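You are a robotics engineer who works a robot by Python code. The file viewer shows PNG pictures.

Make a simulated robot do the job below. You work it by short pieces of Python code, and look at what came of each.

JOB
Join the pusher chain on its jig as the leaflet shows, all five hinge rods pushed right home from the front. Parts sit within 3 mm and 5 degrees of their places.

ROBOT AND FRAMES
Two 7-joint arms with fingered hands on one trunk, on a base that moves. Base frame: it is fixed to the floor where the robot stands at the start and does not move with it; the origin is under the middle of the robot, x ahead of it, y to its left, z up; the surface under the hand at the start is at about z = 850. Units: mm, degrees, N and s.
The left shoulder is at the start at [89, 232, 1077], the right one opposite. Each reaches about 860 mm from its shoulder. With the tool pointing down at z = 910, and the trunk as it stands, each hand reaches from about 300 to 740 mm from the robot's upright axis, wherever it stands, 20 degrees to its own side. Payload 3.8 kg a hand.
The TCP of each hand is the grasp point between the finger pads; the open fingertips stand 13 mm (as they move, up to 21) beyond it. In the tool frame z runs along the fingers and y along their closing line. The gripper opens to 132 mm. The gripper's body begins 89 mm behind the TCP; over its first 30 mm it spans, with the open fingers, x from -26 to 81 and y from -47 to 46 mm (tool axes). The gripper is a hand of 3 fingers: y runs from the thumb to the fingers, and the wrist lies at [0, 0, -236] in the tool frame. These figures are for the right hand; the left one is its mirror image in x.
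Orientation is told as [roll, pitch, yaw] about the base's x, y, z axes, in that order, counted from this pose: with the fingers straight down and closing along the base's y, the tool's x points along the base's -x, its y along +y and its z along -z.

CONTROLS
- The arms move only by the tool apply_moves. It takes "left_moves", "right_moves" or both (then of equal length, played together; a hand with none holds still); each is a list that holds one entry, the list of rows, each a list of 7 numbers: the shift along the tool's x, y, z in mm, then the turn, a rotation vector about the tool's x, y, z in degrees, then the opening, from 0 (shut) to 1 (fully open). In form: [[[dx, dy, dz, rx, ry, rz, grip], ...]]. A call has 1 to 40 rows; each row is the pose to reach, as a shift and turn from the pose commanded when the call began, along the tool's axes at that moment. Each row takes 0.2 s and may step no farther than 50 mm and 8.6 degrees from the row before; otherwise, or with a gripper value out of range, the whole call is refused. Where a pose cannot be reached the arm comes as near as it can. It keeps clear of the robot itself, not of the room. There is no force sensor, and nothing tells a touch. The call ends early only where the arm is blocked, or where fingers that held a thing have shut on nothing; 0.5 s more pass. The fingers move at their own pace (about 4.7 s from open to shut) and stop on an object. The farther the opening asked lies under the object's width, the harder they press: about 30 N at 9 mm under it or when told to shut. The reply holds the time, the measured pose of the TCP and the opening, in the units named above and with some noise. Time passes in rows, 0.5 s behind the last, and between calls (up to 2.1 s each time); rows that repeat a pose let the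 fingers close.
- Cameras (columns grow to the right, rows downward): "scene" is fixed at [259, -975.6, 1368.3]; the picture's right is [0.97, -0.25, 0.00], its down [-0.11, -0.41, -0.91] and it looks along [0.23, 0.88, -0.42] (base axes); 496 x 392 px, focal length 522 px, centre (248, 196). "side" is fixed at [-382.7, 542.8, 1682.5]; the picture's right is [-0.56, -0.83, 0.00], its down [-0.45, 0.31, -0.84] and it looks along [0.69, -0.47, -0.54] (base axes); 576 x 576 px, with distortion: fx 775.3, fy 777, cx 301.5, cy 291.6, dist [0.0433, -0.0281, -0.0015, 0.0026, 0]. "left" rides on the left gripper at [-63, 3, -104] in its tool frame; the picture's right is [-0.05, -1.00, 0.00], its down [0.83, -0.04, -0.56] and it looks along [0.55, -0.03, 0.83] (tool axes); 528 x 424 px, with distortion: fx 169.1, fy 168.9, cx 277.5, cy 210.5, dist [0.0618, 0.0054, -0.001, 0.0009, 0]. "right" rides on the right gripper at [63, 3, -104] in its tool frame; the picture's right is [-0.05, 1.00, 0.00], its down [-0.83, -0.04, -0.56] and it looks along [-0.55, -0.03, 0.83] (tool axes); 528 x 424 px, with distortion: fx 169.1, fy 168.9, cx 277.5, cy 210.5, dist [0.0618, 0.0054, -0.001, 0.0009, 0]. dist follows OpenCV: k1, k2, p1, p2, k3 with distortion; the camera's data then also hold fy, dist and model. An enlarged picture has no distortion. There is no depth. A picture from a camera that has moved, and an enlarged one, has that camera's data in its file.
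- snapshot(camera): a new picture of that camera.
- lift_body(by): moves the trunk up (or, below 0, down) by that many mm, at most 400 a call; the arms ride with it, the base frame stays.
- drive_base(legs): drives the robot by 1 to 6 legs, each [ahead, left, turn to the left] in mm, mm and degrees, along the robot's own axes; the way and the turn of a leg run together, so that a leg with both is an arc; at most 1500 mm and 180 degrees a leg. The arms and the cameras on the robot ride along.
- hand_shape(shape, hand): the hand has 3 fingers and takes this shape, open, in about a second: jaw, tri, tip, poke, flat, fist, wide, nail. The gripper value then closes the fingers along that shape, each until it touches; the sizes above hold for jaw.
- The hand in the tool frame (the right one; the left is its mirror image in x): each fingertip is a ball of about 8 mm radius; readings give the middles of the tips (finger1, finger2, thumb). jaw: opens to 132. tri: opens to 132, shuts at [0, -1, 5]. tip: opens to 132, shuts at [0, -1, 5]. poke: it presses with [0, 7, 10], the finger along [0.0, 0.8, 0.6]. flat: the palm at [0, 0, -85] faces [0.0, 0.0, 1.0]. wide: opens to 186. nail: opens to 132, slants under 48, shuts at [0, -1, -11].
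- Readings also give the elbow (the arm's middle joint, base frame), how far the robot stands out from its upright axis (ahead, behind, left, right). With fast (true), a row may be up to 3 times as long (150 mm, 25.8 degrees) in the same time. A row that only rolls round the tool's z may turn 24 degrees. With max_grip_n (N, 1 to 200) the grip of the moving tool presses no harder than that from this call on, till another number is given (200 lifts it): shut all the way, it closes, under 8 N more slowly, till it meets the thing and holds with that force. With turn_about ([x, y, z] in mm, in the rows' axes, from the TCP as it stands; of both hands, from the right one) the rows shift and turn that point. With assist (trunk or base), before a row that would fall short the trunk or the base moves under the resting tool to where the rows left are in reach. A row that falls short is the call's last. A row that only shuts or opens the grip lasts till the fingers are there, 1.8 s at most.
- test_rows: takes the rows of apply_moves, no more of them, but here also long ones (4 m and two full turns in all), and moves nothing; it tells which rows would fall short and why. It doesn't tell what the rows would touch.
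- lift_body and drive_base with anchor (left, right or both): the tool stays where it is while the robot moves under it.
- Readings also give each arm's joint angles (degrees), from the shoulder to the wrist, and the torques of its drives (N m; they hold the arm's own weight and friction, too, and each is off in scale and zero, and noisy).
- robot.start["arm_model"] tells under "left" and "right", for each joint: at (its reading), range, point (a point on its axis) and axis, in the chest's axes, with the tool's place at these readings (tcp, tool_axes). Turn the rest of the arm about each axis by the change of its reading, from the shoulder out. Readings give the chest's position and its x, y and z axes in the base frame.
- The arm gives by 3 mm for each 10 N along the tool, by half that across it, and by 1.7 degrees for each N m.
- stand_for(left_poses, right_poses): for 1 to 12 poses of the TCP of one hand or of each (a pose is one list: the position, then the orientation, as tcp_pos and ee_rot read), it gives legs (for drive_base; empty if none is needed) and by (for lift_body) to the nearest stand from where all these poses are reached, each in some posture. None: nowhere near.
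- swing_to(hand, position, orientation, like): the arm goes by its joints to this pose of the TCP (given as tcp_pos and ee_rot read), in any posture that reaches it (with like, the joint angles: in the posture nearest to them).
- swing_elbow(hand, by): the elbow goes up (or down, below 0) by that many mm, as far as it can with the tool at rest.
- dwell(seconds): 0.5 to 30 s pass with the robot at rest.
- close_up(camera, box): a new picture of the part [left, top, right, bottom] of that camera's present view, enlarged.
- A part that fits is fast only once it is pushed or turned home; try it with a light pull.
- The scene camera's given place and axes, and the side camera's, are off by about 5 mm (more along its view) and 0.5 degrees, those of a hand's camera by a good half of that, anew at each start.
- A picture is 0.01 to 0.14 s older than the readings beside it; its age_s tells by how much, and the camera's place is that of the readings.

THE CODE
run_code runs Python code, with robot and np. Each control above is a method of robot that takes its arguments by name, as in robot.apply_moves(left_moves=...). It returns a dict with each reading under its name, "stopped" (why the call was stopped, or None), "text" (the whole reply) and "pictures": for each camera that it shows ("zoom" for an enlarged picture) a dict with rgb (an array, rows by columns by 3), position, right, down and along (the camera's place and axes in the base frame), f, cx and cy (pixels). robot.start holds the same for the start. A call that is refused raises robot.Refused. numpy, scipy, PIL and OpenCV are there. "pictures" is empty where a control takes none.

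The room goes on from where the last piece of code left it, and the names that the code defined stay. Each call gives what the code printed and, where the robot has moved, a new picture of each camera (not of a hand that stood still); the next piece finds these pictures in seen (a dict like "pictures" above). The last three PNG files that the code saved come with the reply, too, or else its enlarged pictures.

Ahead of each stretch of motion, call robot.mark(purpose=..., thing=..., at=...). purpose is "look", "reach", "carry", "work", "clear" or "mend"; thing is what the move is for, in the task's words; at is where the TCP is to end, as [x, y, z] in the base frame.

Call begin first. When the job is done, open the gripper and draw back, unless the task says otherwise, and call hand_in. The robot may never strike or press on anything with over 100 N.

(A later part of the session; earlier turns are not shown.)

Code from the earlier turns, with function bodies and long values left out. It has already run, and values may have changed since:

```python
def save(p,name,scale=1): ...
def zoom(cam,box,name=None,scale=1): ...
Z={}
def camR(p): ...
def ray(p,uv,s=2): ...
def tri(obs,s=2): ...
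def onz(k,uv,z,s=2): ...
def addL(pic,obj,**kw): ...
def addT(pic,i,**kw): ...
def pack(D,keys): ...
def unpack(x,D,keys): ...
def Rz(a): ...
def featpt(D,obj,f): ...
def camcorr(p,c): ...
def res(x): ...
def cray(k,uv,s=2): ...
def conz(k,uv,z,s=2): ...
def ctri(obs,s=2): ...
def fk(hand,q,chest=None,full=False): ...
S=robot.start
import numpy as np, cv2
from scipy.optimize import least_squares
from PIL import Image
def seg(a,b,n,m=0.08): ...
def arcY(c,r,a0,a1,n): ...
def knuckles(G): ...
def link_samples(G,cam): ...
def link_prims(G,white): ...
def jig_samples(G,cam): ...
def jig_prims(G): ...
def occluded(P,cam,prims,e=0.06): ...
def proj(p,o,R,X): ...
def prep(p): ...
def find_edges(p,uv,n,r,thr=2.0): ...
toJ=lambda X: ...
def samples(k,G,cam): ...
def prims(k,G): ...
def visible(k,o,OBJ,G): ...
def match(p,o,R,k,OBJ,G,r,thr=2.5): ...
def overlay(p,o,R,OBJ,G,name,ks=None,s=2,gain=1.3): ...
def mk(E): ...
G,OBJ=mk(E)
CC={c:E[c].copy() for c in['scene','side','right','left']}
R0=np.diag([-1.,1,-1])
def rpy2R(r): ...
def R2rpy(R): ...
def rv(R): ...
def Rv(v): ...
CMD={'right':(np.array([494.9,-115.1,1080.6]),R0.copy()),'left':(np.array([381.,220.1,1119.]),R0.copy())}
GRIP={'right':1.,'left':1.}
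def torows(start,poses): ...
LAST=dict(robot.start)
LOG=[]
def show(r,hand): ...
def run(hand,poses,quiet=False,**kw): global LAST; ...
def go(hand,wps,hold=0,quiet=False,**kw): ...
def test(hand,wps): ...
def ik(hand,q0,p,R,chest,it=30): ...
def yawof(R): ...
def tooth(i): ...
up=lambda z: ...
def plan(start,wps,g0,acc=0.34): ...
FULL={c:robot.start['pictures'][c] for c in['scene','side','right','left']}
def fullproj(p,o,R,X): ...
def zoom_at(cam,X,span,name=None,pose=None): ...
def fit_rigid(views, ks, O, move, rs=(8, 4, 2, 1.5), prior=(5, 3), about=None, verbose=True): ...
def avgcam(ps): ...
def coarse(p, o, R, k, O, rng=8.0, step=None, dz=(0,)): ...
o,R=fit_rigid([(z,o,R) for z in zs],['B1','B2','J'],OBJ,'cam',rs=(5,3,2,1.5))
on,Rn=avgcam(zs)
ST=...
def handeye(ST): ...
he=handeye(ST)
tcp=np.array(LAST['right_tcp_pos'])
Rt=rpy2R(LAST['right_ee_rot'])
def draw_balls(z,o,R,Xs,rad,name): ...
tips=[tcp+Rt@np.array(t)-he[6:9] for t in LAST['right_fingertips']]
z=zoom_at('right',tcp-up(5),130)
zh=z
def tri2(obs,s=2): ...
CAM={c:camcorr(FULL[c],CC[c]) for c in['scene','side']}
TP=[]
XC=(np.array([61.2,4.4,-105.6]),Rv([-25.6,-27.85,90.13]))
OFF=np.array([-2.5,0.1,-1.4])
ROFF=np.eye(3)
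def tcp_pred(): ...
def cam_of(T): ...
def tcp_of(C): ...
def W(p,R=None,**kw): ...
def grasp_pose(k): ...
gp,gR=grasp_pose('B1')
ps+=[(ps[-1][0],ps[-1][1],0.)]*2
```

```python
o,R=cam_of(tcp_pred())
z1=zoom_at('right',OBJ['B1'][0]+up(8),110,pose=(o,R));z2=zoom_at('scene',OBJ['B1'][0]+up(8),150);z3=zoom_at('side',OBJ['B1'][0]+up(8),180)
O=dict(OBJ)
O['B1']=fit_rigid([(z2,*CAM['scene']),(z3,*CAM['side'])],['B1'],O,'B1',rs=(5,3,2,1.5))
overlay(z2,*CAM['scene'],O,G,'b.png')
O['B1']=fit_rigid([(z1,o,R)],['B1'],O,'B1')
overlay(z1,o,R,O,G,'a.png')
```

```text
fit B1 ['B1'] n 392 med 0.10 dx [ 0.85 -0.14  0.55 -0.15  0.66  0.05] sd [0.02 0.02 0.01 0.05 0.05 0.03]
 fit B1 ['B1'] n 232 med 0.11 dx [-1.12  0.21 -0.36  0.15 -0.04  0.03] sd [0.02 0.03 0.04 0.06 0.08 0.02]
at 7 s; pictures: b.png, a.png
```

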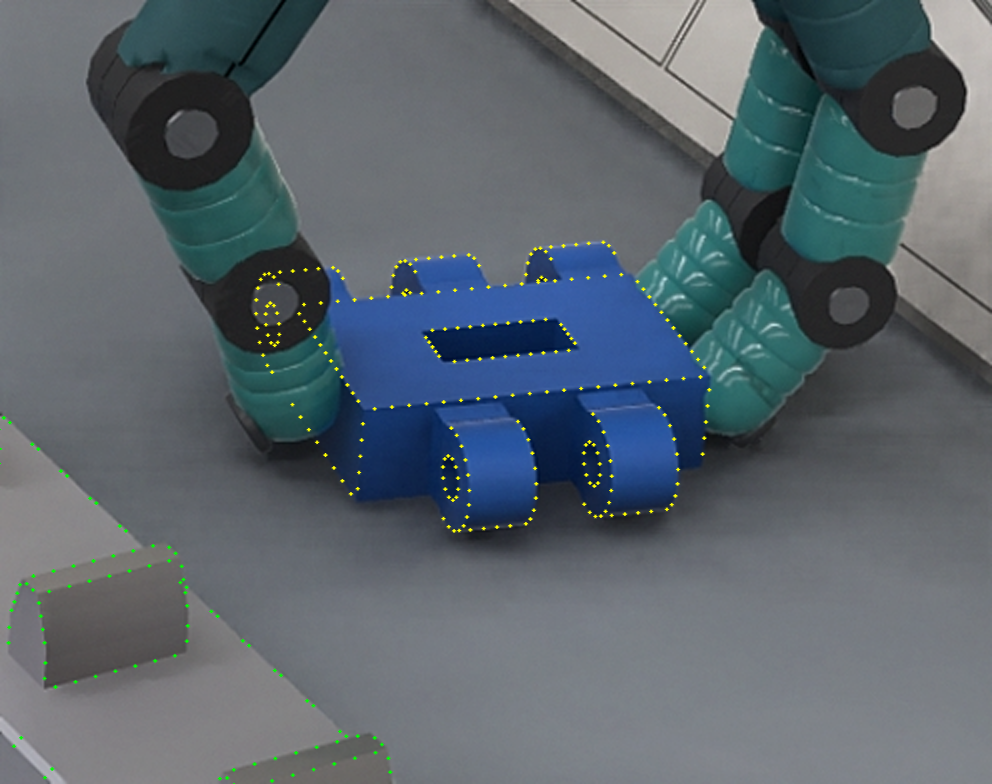

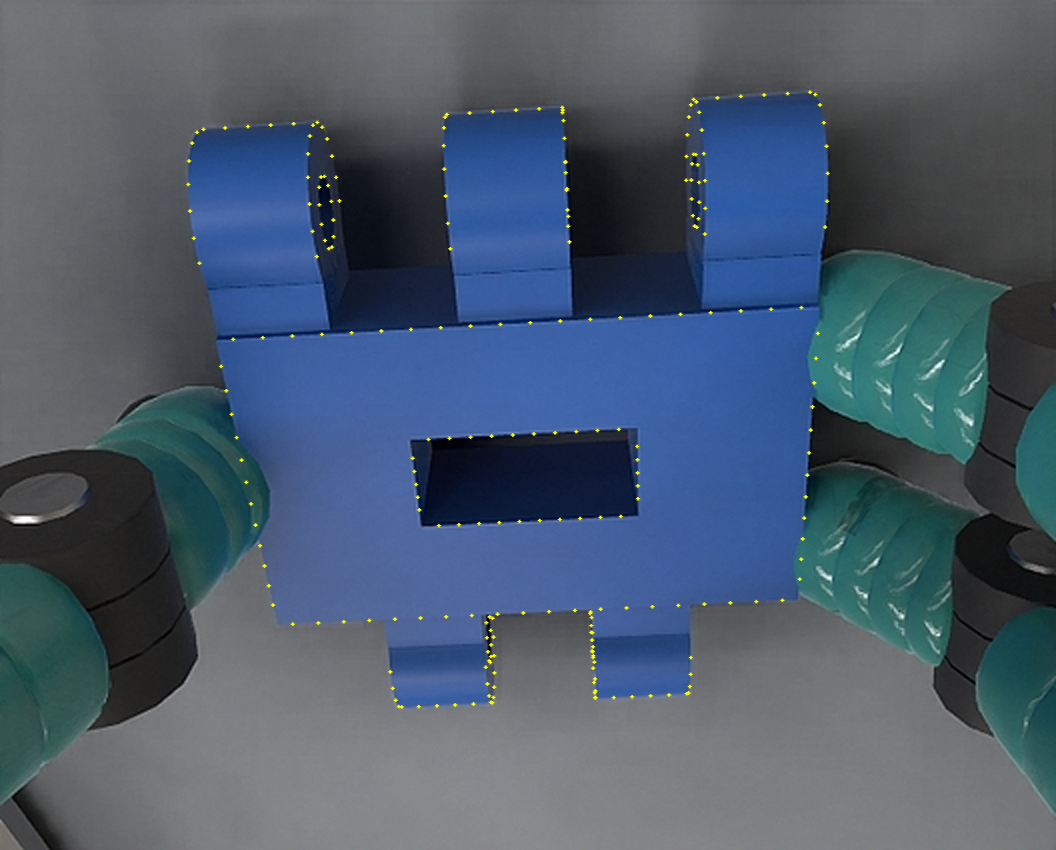

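```python
def rel(A,B): return A[1].T@(B[0]-A[0]),A[1].T@B[1]
def mul(A,B): return A[0]+A[1]@B[0],A[1]@B[1]
def inv(A): return -A[1].T@A[0],A[1].T
def seat(i,h=0,dx=0,dy=0): return tooth(i)+OBJ['J'][1]@np.array([dx,dy,h*1.]),OBJ['J'][1]
HELD=rel(tcp_pred(),O['B1']);print(HELD[0],rv(R0@HELD[1]))
T=mul(seat(0,18),inv(HELD))
robot.mark(purpose='carry',thing='first blue link',at=mul(seat(0),inv(HELD))[0].tolist())
p0=tcp_pred()[0]
r=go('right',[W(p0+up(88),b=45),W(T[0]+up(20),T[1],b=20),W(T[0],v=10)],hold=1)
def measure_held(k,i,save=True):
    global HELD,OFF,ROFF
    Tp=tcp_pred();o,R=cam_of(Tp);O=dict(OBJ);O[k]=mul(Tp,HELD)
    z1=zoom_at('right',O[k][0]+up(8),100,pose=(o,R))
    O[k]=fit_rigid([(z1,o,R)],[k],O,k,rs=(10,5,3,2,1.5));HELD=rel(Tp,O[k]);print(' held',HELD[0],rv(R0@HELD[1]))
    z2=zoom_at('scene',O[k][0],150);z3=zoom_at('side',O[k][0],175)
    sh=coarse(z2,*CAM['scene'],k,O,rng=4);O[k]=(O[k][0]+sh,O[k][1])
    Rk=O[k][1]
    O[k]=fit_rigid([(z2,*CAM['scene']),(z3,*CAM['side'])],[k],O,k,rs=(5,3,2,1.5),prior=(3,.5))
    d=rel(seat(i),O[k]);print('FIXED: link rel seat',d[0],rv(d[1]));Lf=O[k]
    Tq=mul((O[k][0],Rk),inv(HELD));o,R=cam_of(Tq)
    zs=[z1,zoom_at('right',seat(i,5,-50)[0],100,pose=(o,R)),zoom_at('right',seat(i,5,75)[0],110,pose=(o,R))]
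    if i>=2: zs.append(zoom_at('right',seat(i,10,-90)[0],90,pose=(o,R)))
    for it in range(2):
        o,R=fit_rigid([(z,o,R) for z in zs],['J']+PLACED,O,'cam',rs=(6,4,2) if it==0 else (2,1.5),prior=(1,.3),about=O[k][0],verbose=it==1)
        O[k]=mul(tcp_of((o,R)),HELD)
    d=rel(seat(i),O[k]);print('HAND: link rel seat',d[0],rv(d[1]))
    Tq=tcp_of((o,R));print(' OFF',Tq[0]-CMD['right'][0],rv(Tq[1]@CMD['right'][1].T))
    if save:
        zz=zoom_at('right',O[k][0],190,pose=(o,R));overlay(zz,o,R,O,G,'a.png');overlay(z2,*CAM['scene'],O,G,'b.png');overlay(z3,*CAM['side'],O,G,'c.png')
    return Lf,O[k]
PLACED=[]
Lf,Lh=measure_held('B1',0)
```

```text
[ 0.06 -0.97 16.22] [-0.62 -0.04  0.09]
t 9.0 stopped None
 cmd [ 520.28 -185.76  936.17] [  0.62   0.04 -80.15]
  tcp_pos [520.0, -184.6, 936.7]
  ee_rot [0.3, 0.2, -80.3]
  opening 49.6
  fingertips [[11.8, 31.7, 5.1], [-11.4, 32.3, 5.1], [-0.3, -35.0, 4.1]]
  joint angles [123.2, 69.7, -79.3, 100.8, 105.0, -91.4, 48.9]
  joint torques [14.7, 1.46, 6.5, -1.74, -0.09, 0.14, -0.21]
  elbow [339.2, -424.8, 1155.6]
  chest [43.7, 0.5, 1063.1] base [1.8, 2.4, -0.2]
  !! right joints allow a turn about the tool's z of [120.0, -220.0]
 fit B1 ['B1'] n 235 med 0.14 dx [ 0.   -0.02  0.01 -0.06 -0.05  0.01] sd [0.02 0.03 0.04 0.06 0.07 0.02]
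 held [ 0.04 -0.97 16.21] [-0.57 -0.1   0.09]
 fit B1 ['B1'] n 392 med 0.10 dx [-0.19 -0.02  0.06  0.03  0.21 -0.09] sd [0.02 0.02 0.01 0.04 0.04 0.03]
FIXED: link rel seat [-1.32 -0.4  20.11] [-0.16  0.01 -0.08]
 fit cam ['J'] n 157 med 0.07 dx [ 0.    0.    0.01  0.    0.01 -0.  ] sd [0.05 0.09 0.14 0.04 0.09 0.02]
HAND: link rel seat [-1.44 -0.41 20.38] [-0.11  0.16 -0.08]
 OFF [-3.11  1.41  0.97] [ 0.19  0.19 -0.08]
at 9 s; pictures: scene, right, side, a.png, b.png, c.png
```

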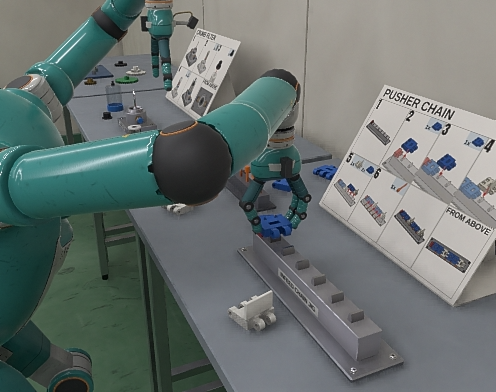

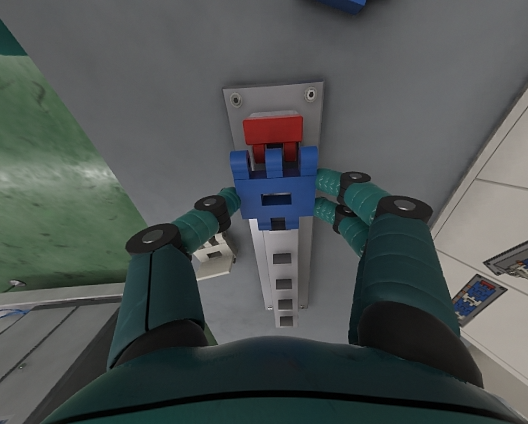

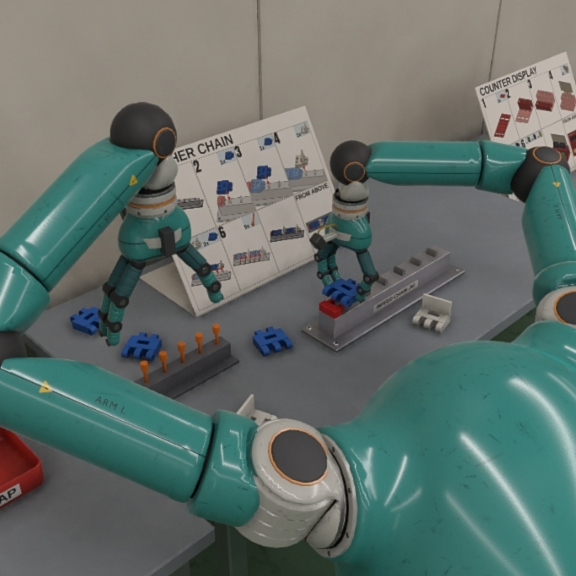

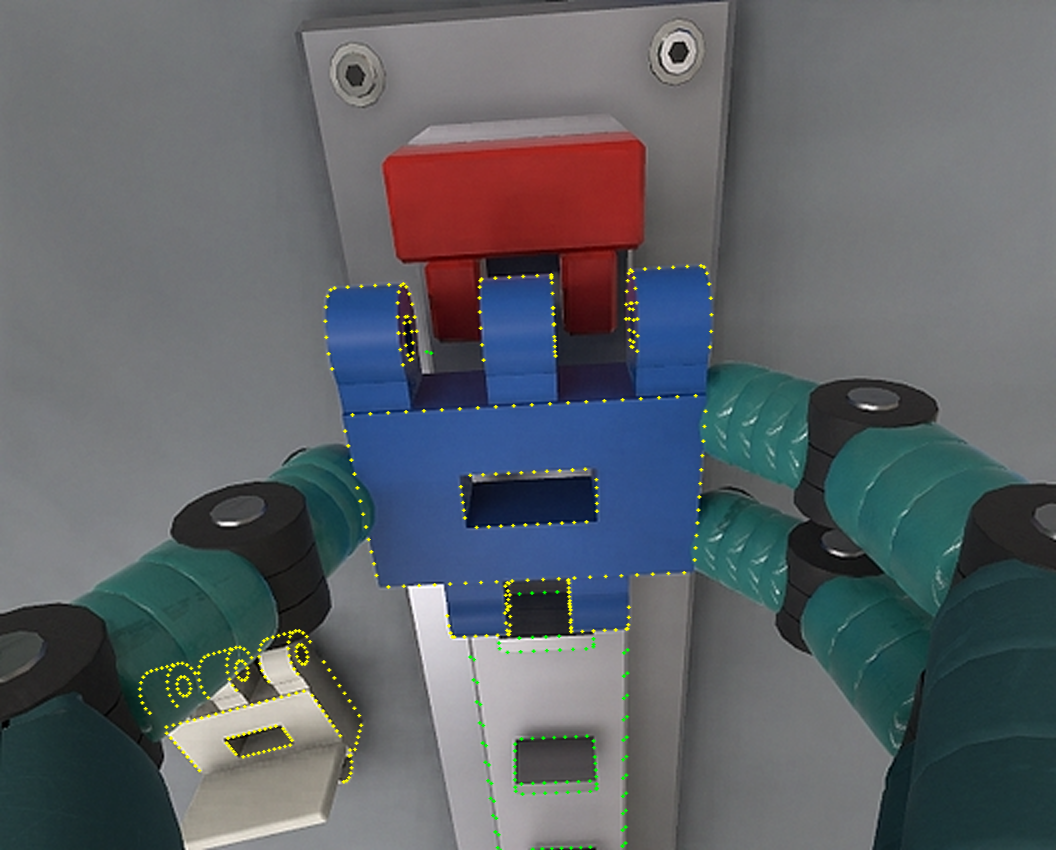

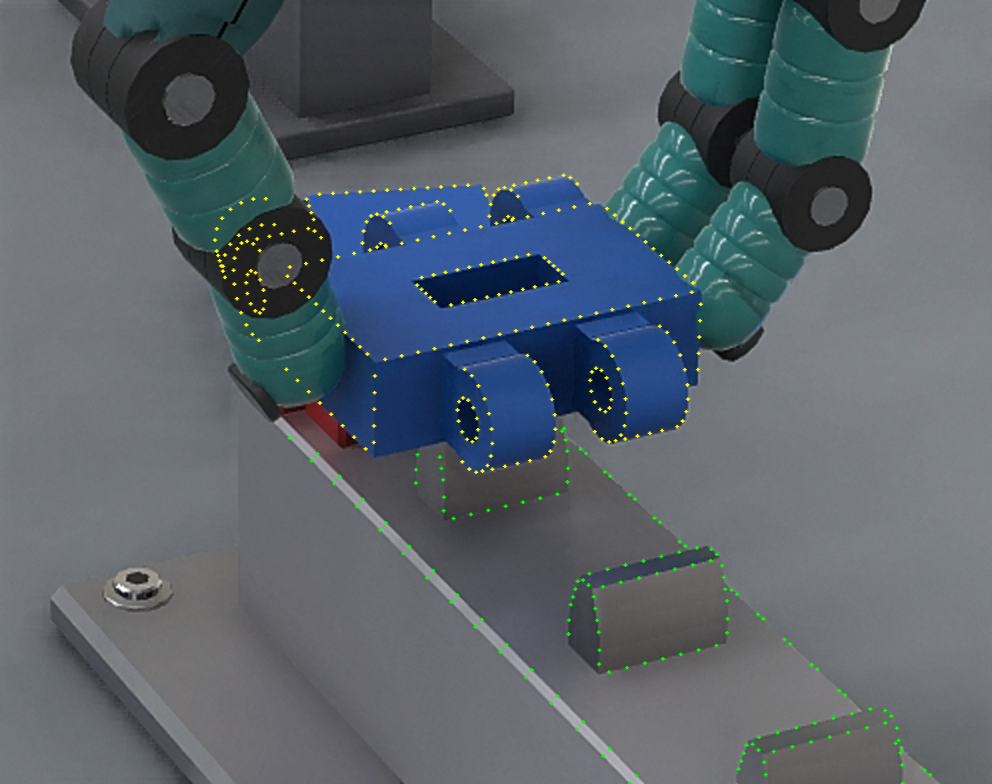

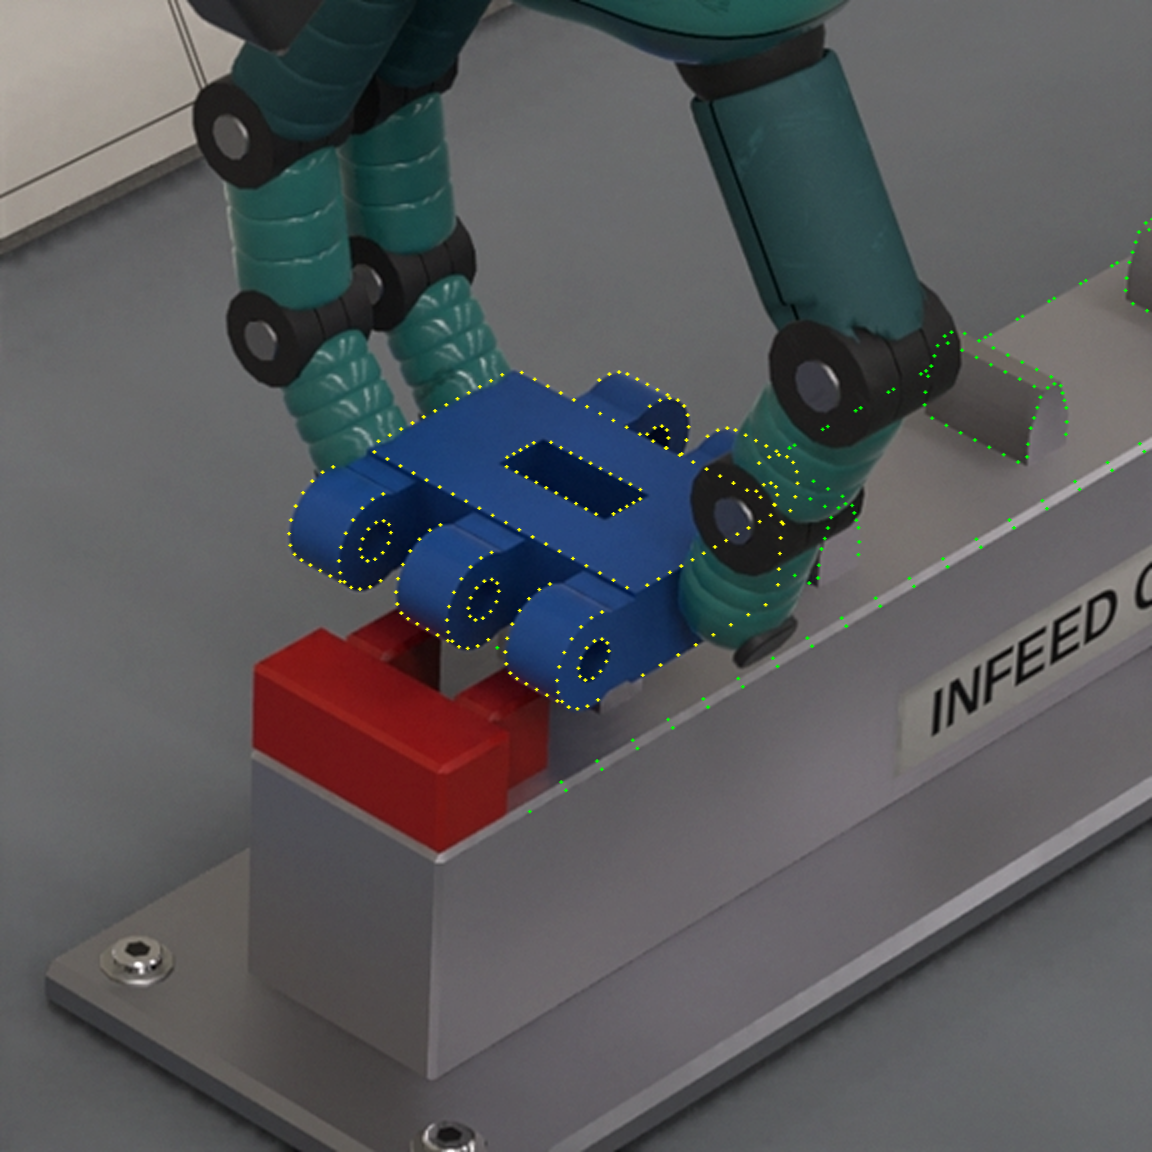

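```python
def link_to(Lnow,Ltgt,rot=True):
    # command pose that brings the link from Lnow to Ltgt
    Rd=Ltgt[1]@Lnow[1].T if rot else np.eye(3)
    Tn=mul(Lnow,inv(HELD));pn=Ltgt[0]+Rd@(Tn[0]-Lnow[0])
    return CMD['right'][0]+pn-Tn[0],Rd@CMD['right'][1]
def avg(A,B): return (A[0]+B[0])/2,A[1]@Rv(rv(A[1].T@B[1])/2)
p,Rr=link_to(avg(Lf,Lh),seat(0,14.5),rot=False)
r=go('right',[dict(p=p,R=Rr,v=3)],quiet=True)
Lf,Lh=measure_held('B1',0,False)
Image.new('RGB',(8,8)).save('a.png')
```

```text
!! right joints allow a turn about the tool's z of [120.0, -220.0]
 fit B1 ['B1'] n 229 med 0.13 dx [-0.01 -0.   -0.01  0.    0.01 -0.01] sd [0.02 0.03 0.04 0.07 0.08 0.02]
 held [ 0.04 -0.97 16.22] [-0.58 -0.1   0.09]
 fit B1 ['B1'] n 391 med 0.12 dx [-0.32 -0.26  0.19  0.04  0.13  0.01] sd [0.02 0.02 0.01 0.05 0.05 0.03]
FIXED: link rel seat [ 0.25 -0.58 14.12] [-0.09 -0.    0.  ]
 fit cam ['J'] n 169 med 0.06 dx [ 0.    0.    0.   -0.    0.01 -0.  ] sd [0.03 0.08 0.12 0.04 0.08 0.02]
HAND: link rel seat [-0.03 -0.59 14.01] [-0.17  0.11 -0.07]
 OFF [-3.65  1.3   0.36] [ 0.14  0.23 -0.07]
at 10 s; pictures: scene, right, side, a.png
```

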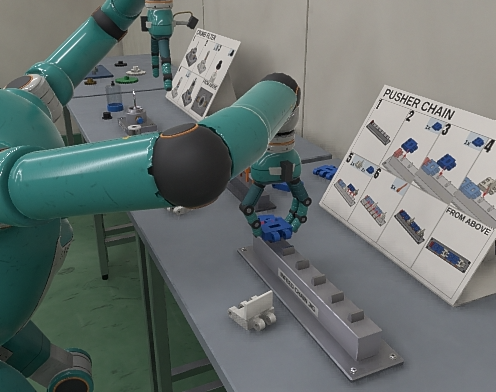

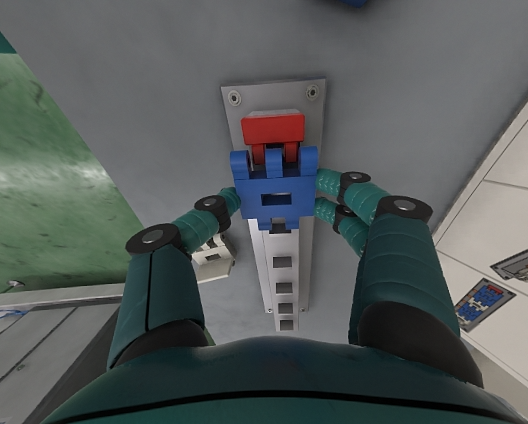

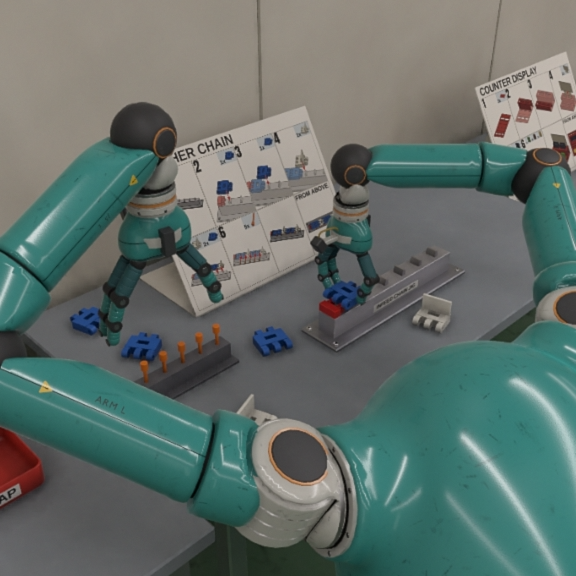

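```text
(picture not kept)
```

```python
def run(hand,poses,quiet=False,**kw):
    global LAST
    assert len(poses)<=40,len(poses)
    r=robot.apply_moves(**{hand+'_moves':[torows(CMD[hand],poses)]},**kw)
    CMD[hand]=(poses[-1][0],poses[-1][1]);GRIP[hand]=poses[-1][2];LAST=r;LOG.append((hand,CMD[hand],{k:v for k,v in r.items() if k!='pictures'}))
    if not quiet or r['stopped']: show(r,hand)
    for k in r:
        if k not in robot.start and 'allow a turn' not in k: print('  !!',k,r[k])
    return r
L=avg(Lf,Lh)
ps=[(*link_to(L,seat(0,h,0,dy),False),0.) for h,dy in[(13.7,0),(13.,0.1),(12.2,0.25),(11,0.3)]]
r=run('right',ps)
Lf,Lh=measure_held('B1',0)
```

```text
t 11.1 stopped None
 cmd [ 521.77 -186.8   927.35] [  0.62   0.04 -80.15]
  tcp_pos [519.7, -188.2, 927.7]
  ee_rot [0.3, 0.1, -80.2]
  opening 49.6
  fingertips [[11.8, 31.7, 5.1], [-11.4, 32.3, 5.1], [-0.3, -35.0, 4.1]]
  joint angles [122.1, 70.0, -79.5, 101.1, 104.2, -90.6, 48.7]
  joint torques [15.02, 2.21, 6.71, -1.59, -0.01, 0.11, -0.2]
  elbow [335.8, -426.6, 1151.0]
  chest [43.7, 0.5, 1063.1] base [1.8, 2.4, -0.2]
 fit B1 ['B1'] n 209 med 0.12 dx [ 0.   -0.01 -0.   -0.01  0.01  0.  ] sd [0.02 0.03 0.04 0.07 0.08 0.02]
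 held [ 0.03 -0.97 16.22] [-0.59 -0.11  0.09]
 fit B1 ['B1'] n 376 med 0.16 dx [-0.3  -1.    0.75  0.29  0.24 -0.16] sd [0.02 0.02 0.01 0.04 0.05 0.03]
FIXED: link rel seat [ 1.4   0.38 10.92] [-0.16  0.26 -0.16]
 fit cam ['J'] n 166 med 0.05 dx [0.   0.   0.01 0.   0.01 0.  ] sd [0.03 0.08 0.12 0.04 0.08 0.02]
HAND: link rel seat [ 1.69  0.11 11.01] [-0.2   0.09 -0.09]
 OFF [-3.52 -0.52  0.43] [ 0.12  0.25 -0.09]
at 11 s; pictures: scene, right, side, a.png, b.png, c.png
```

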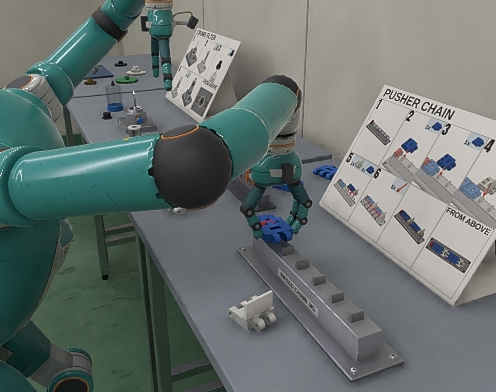

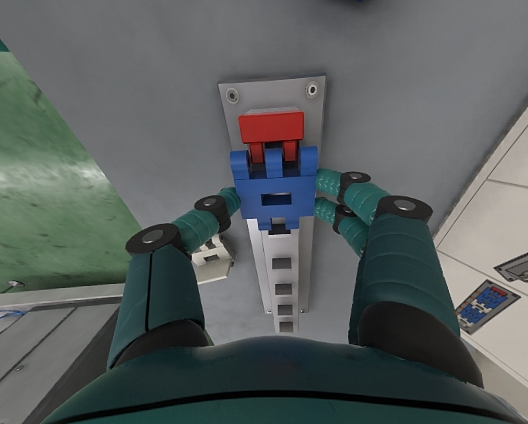

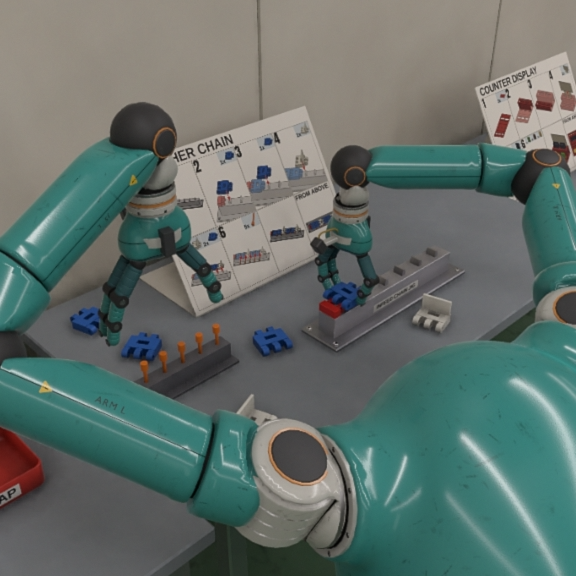

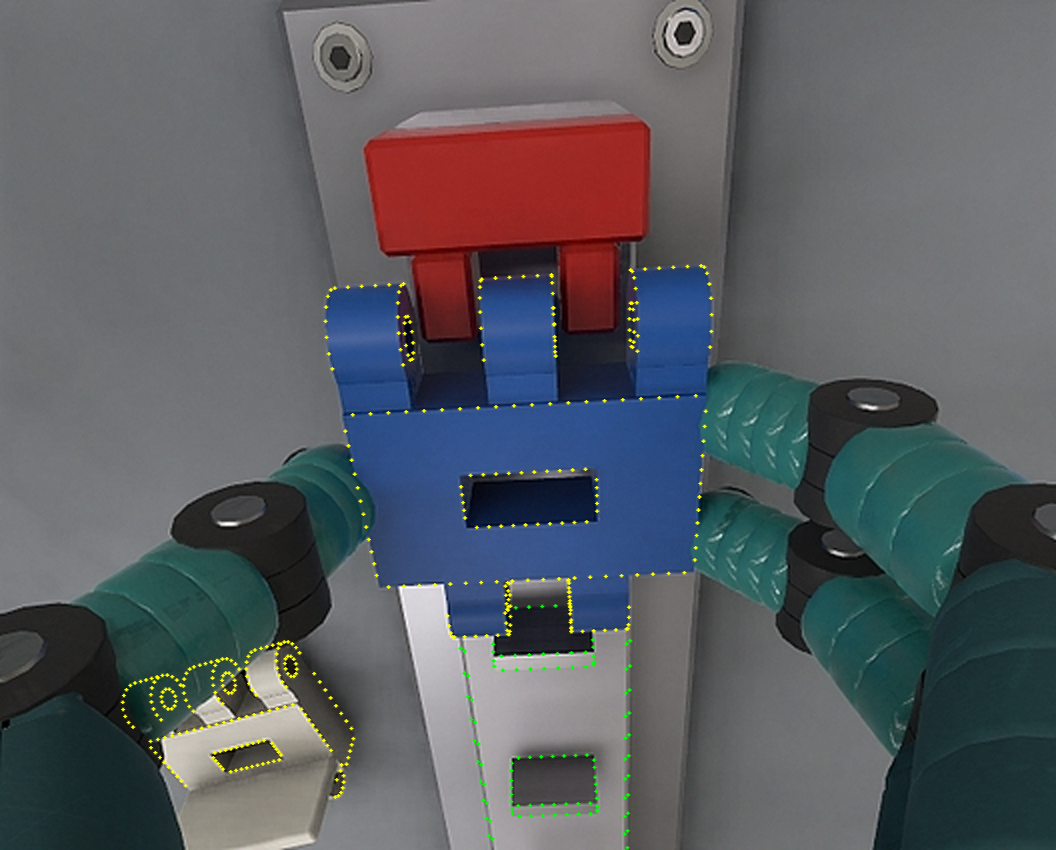

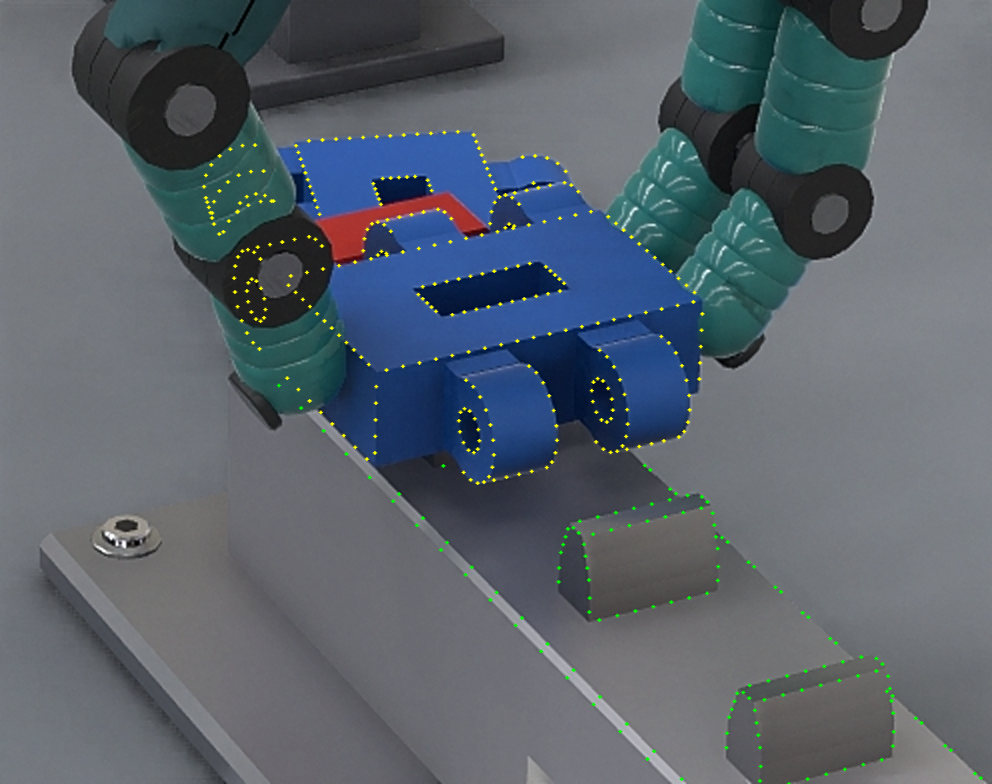

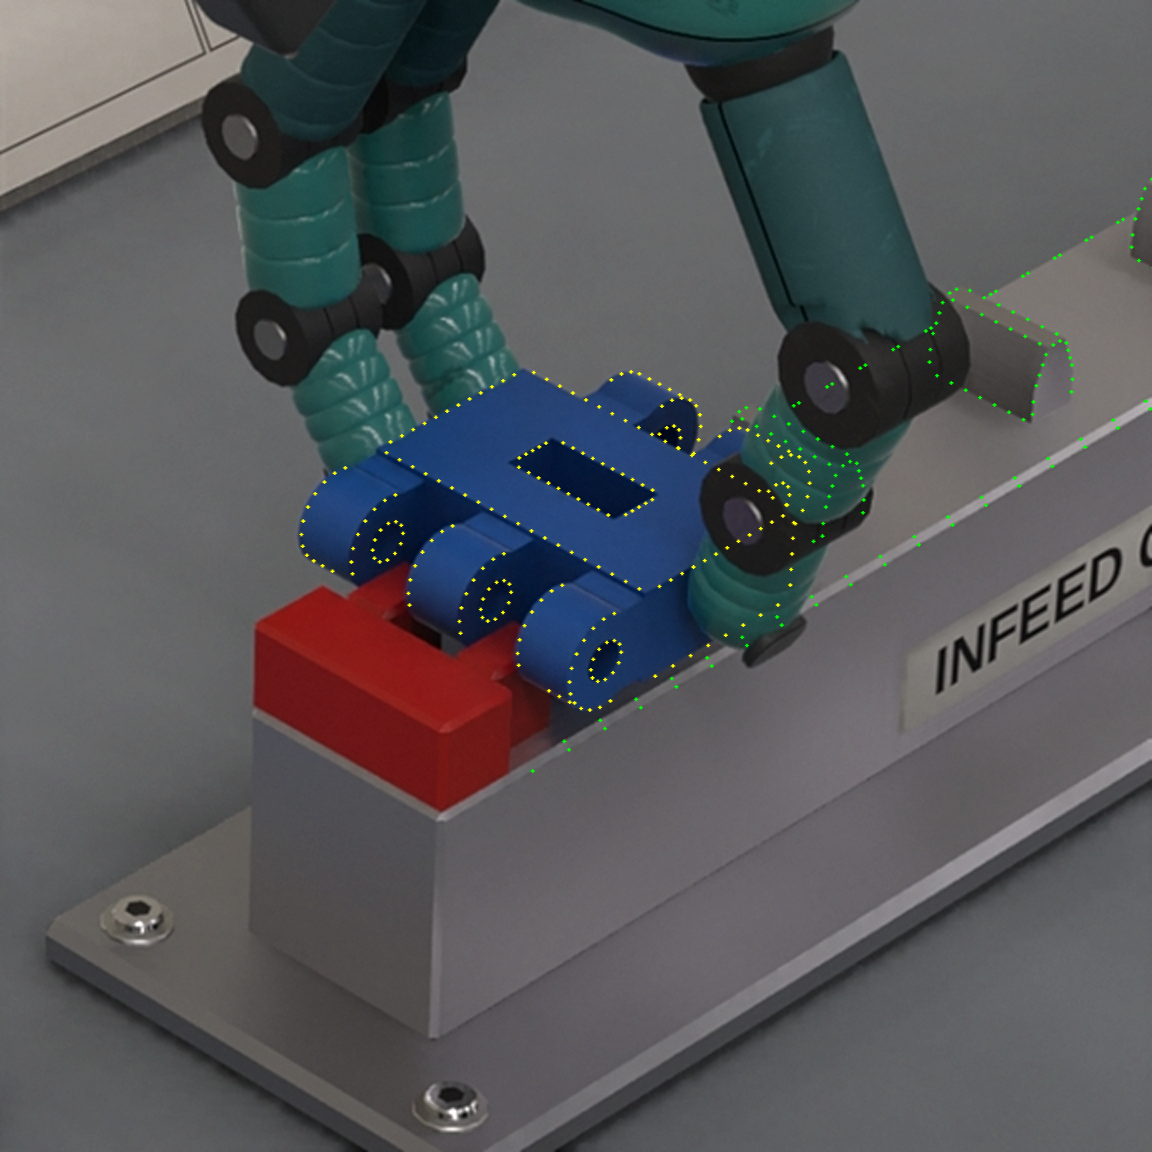

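```python
L=avg(Lf,Lh)
p1,_=link_to(L,seat(0,7,0.4,0.1),False);p2,_=link_to(L,seat(0,-1.,0.4,0.1),False)
r=go('right',[dict(p=p1,v=3),dict(p=p2,v=3)])
Lf,Lh=measure_held('B1',0)
```

```text
t 12.3 stopped None
 cmd [ 521.43 -185.69  915.39] [  0.62   0.04 -80.15]
  tcp_pos [520.3, -185.7, 916.0]
  ee_rot [0.4, 0.1, -80.3]
  opening 49.6
  fingertips [[11.8, 31.7, 5.1], [-11.4, 32.3, 5.1], [-0.3, -35.0, 4.1]]
  joint angles [121.0, 69.6, -79.7, 101.6, 103.2, -89.4, 49.2]
  joint torques [13.88, 1.75, 6.31, -1.49, -0.13, 0.39, -0.15]
  elbow [342.5, -425.7, 1146.0]
  chest [43.6, 0.4, 1063.1] base [1.8, 2.4, -0.2]
 fit B1 ['B1'] n 147 med 0.12 dx [-0.17 -0.16  0.2  -0.03 -0.06  0.03] sd [0.02 0.03 0.05 0.07 0.1  0.03]
 held [-0.11 -1.16 16.02] [-0.54 -0.15  0.12]
 fit B1 ['B1'] n 298 med 0.15 dx [-0.32 -1.2   0.54 -0.21  0.28 -0.18] sd [0.02 0.03 0.02 0.06 0.05 0.04]
FIXED: link rel seat [-0.12  0.33  0.32] [-0.24 -0.27 -0.15]
 fit cam ['J'] n 202 med 0.06 dx [-0.    0.   -0.   -0.    0.01  0.  ] sd [0.02 0.08 0.1  0.03 0.07 0.01]
HAND: link rel seat [-0.42  0.3   0.09] [-0.11  0.03 -0.04]
 OFF [-3.2   0.65  1.27] [ 0.11  0.21 -0.07]
at 12 s; pictures: scene, right, side, a.png, b.png, c.png
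```

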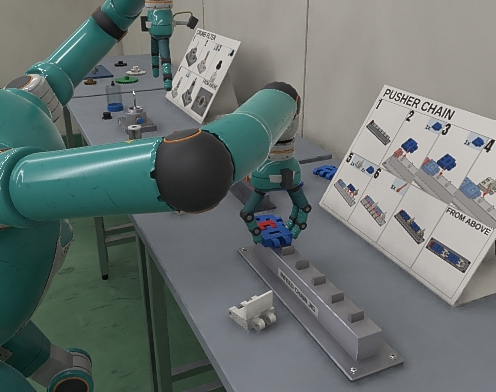

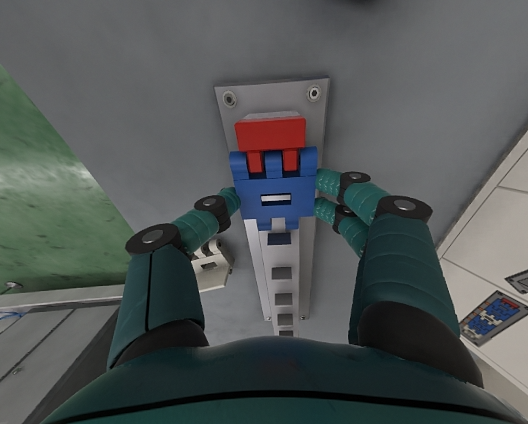

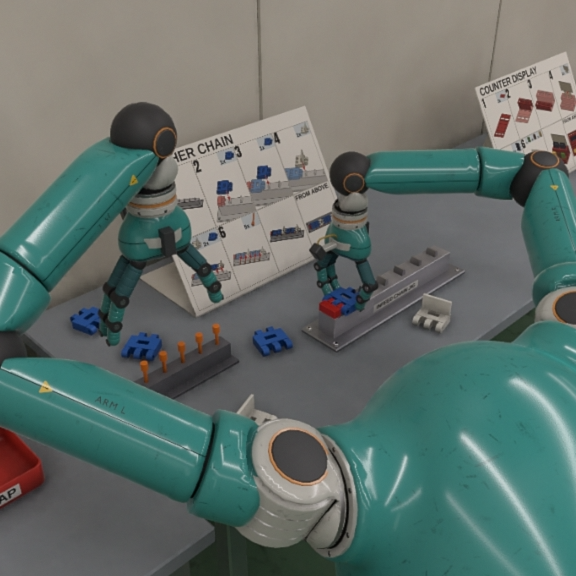

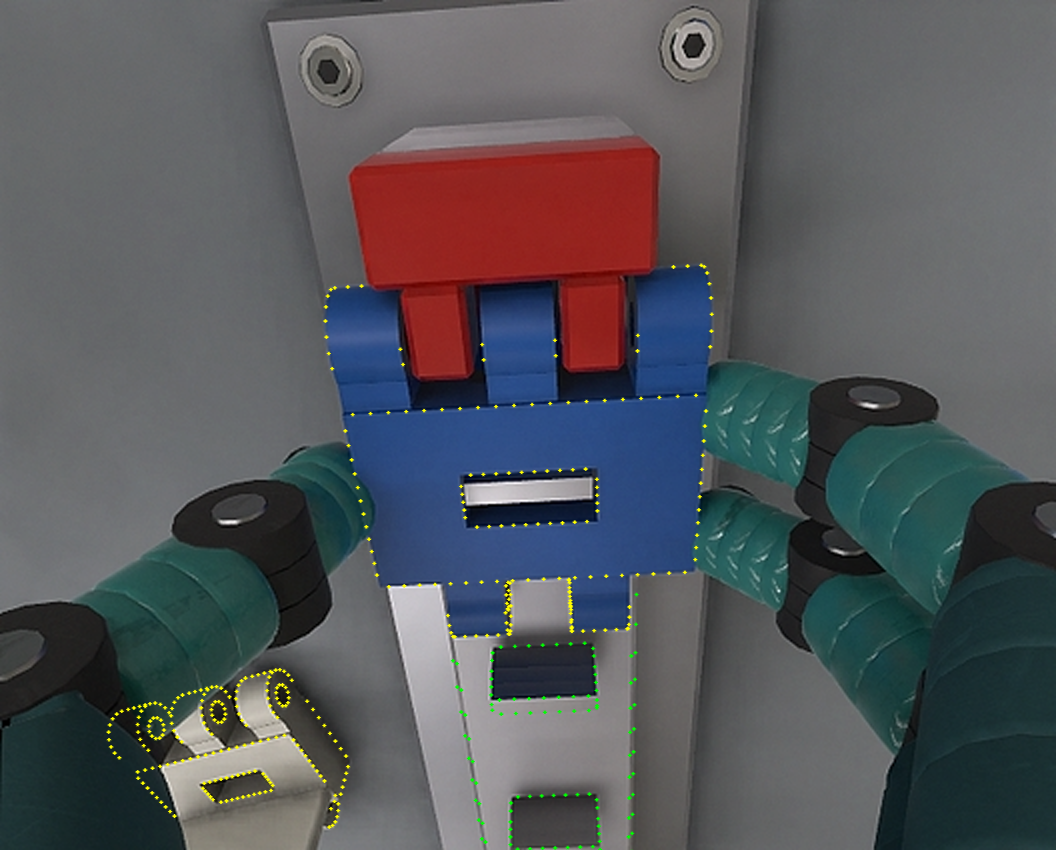

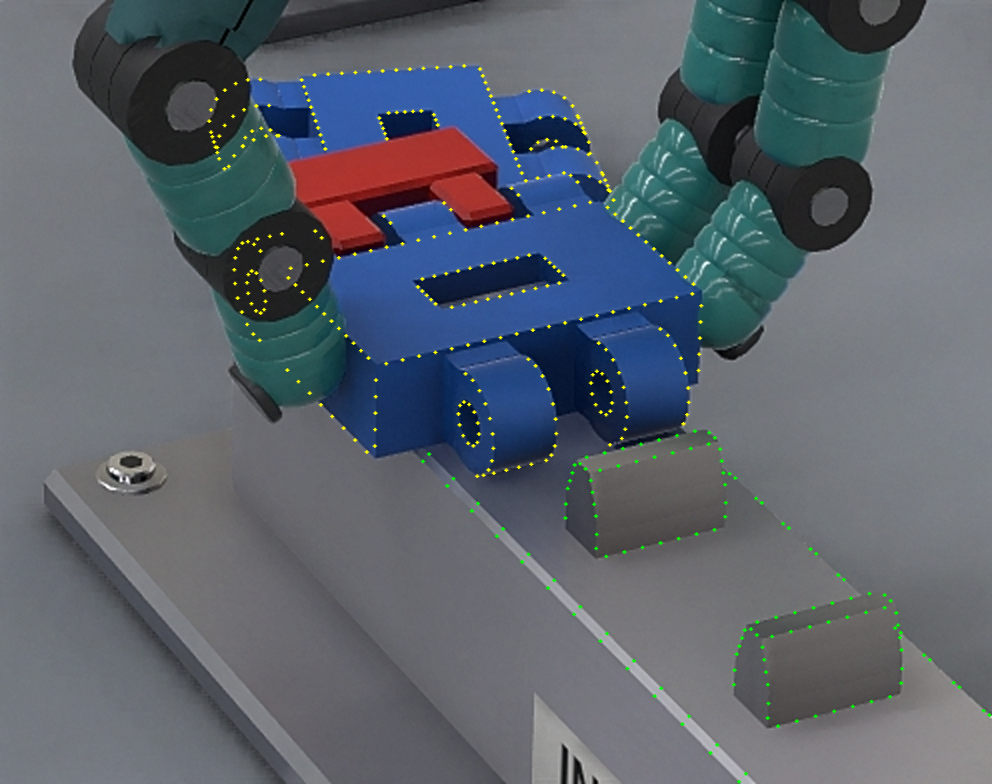

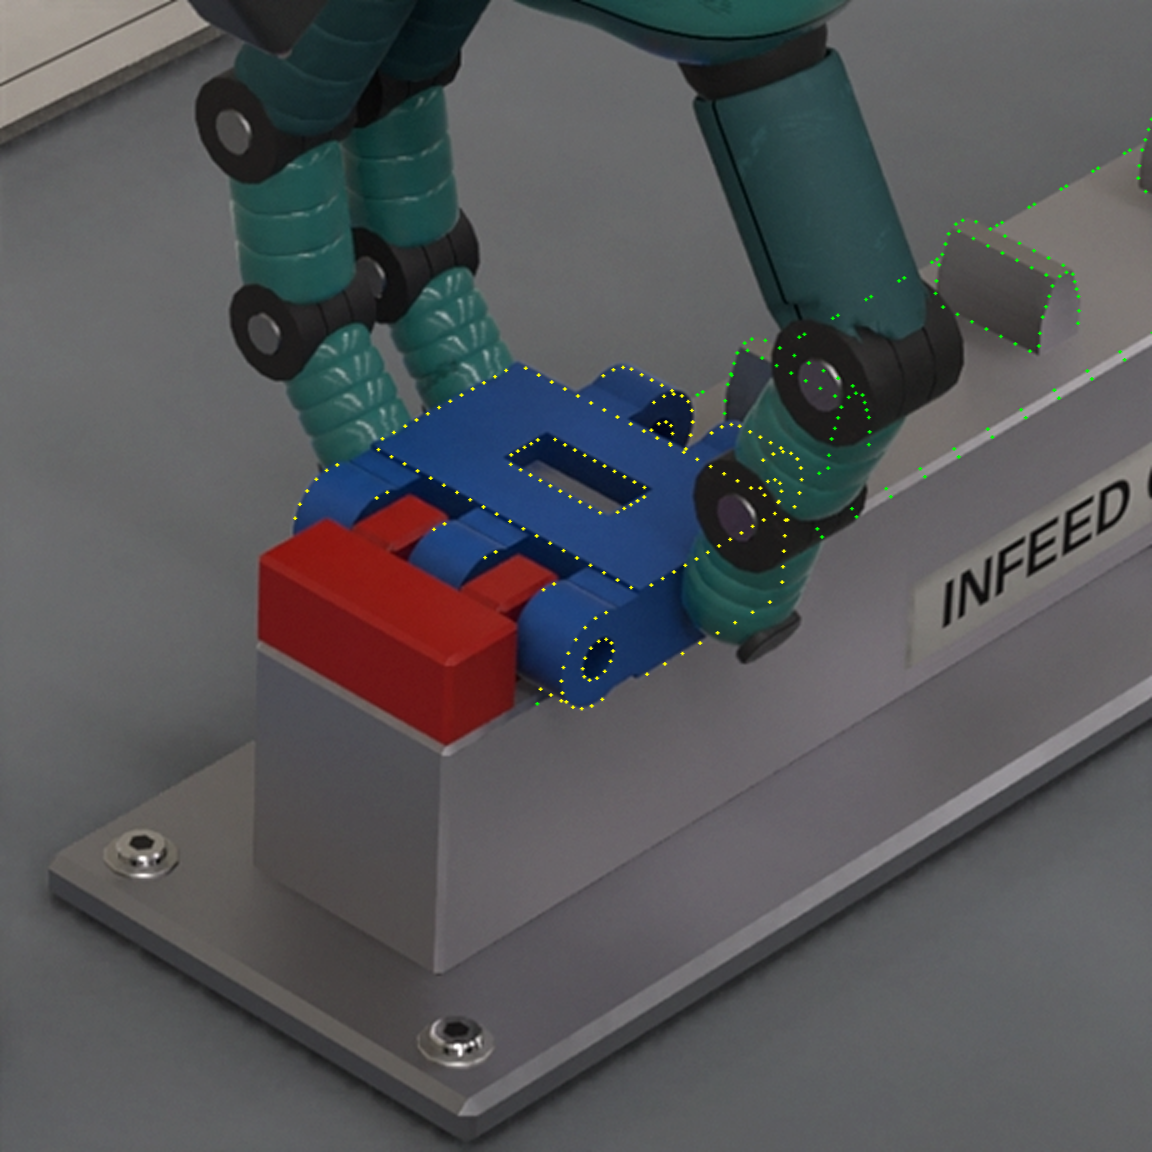

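```python
OBJ['B1']=seat(0,0,-.1,.15);PLACED=['B1']
OFF=np.array([-2.8,0.6,-0.3]);ROFF=Rv([0.12,0.15,-0.08])
p0,Rc=CMD['right']
robot.mark(purpose='clear',thing='first blue link',at=(p0+up(35)).tolist())
run('right',[(p0,Rc,70/132)],quiet=True)
gp,gR=grasp_pose('B2')
robot.mark(purpose='reach',thing='second blue link',at=gp.tolist())
r=go('right',[dict(p=p0+up(48),b=24),W(np.r_[gp[:2],955],gR,b=35),W(gp+up(22),v=20)])
def measure_free(k,extra=()):
    global OFF,ROFF
    o,R=cam_of(tcp_pred());z1=zoom_at('right',OBJ[k][0]+up(8),110,pose=(o,R))
    sh=coarse(z1,o,R,k,OBJ,rng=5);o=o-sh
    o,R=fit_rigid([(z1,o,R)],[k],OBJ,'cam',rs=(7,4,2),prior=(4,.2),about=OBJ[k][0],verbose=False)
    zs=[z1]+[zoom_at('right',X,110,pose=(o,R)) for X in extra]
    o,R=fit_rigid([(z,o,R) for z in zs],list(OBJ),OBJ,'cam',rs=(4,2,1.5),prior=(2,.3),about=OBJ[k][0])
    Tq=tcp_of((o,R));OFF=Tq[0]-CMD['right'][0];ROFF=Tq[1]@CMD['right'][1].T;print(' OFF',OFF,rv(ROFF))
    zz=zoom_at('right',OBJ[k][0]+up(8),220,pose=(o,R));overlay(zz,o,R,OBJ,G,'a.png')
measure_free('B2')
```

```text
t 17.1 stopped None
 cmd [551.84 -44.09 889.14] [-0.1  -0.16 -7.09]
  tcp_pos [552.3, -45.4, 888.2]
  ee_rot [-0.4, -0.2, -7.2]
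  opening 69.3
  fingertips [[11.8, 43.2, 4.6], [-11.9, 41.5, 5.0], [-0.6, -44.0, 3.2]]
  joint angles [120.8, 44.3, -78.2, 83.7, 98.3, -90.3, -16.8]
  joint torques [17.94, 3.36, 6.5, -0.93, -0.03, 0.09, -0.15]
  elbow [402.5, -302.4, 1117.9]
  chest [43.6, 0.5, 1063.5] base [1.8, 2.4, -0.2]
 fit cam ['B1', 'B2', 'B3', 'B4', 'W1', 'W2', 'J'] n 271 med 0.12 dx [ 0.01 -0.    0.01 -0.02 -0.06  0.  ] sd [0.03 0.02 0.04 0.08 0.09 0.02]
 OFF [-1.58  0.33 -1.41] [-0.19 -0.06  0.01]
at 17 s; pictures: scene, right, side, a.png
```

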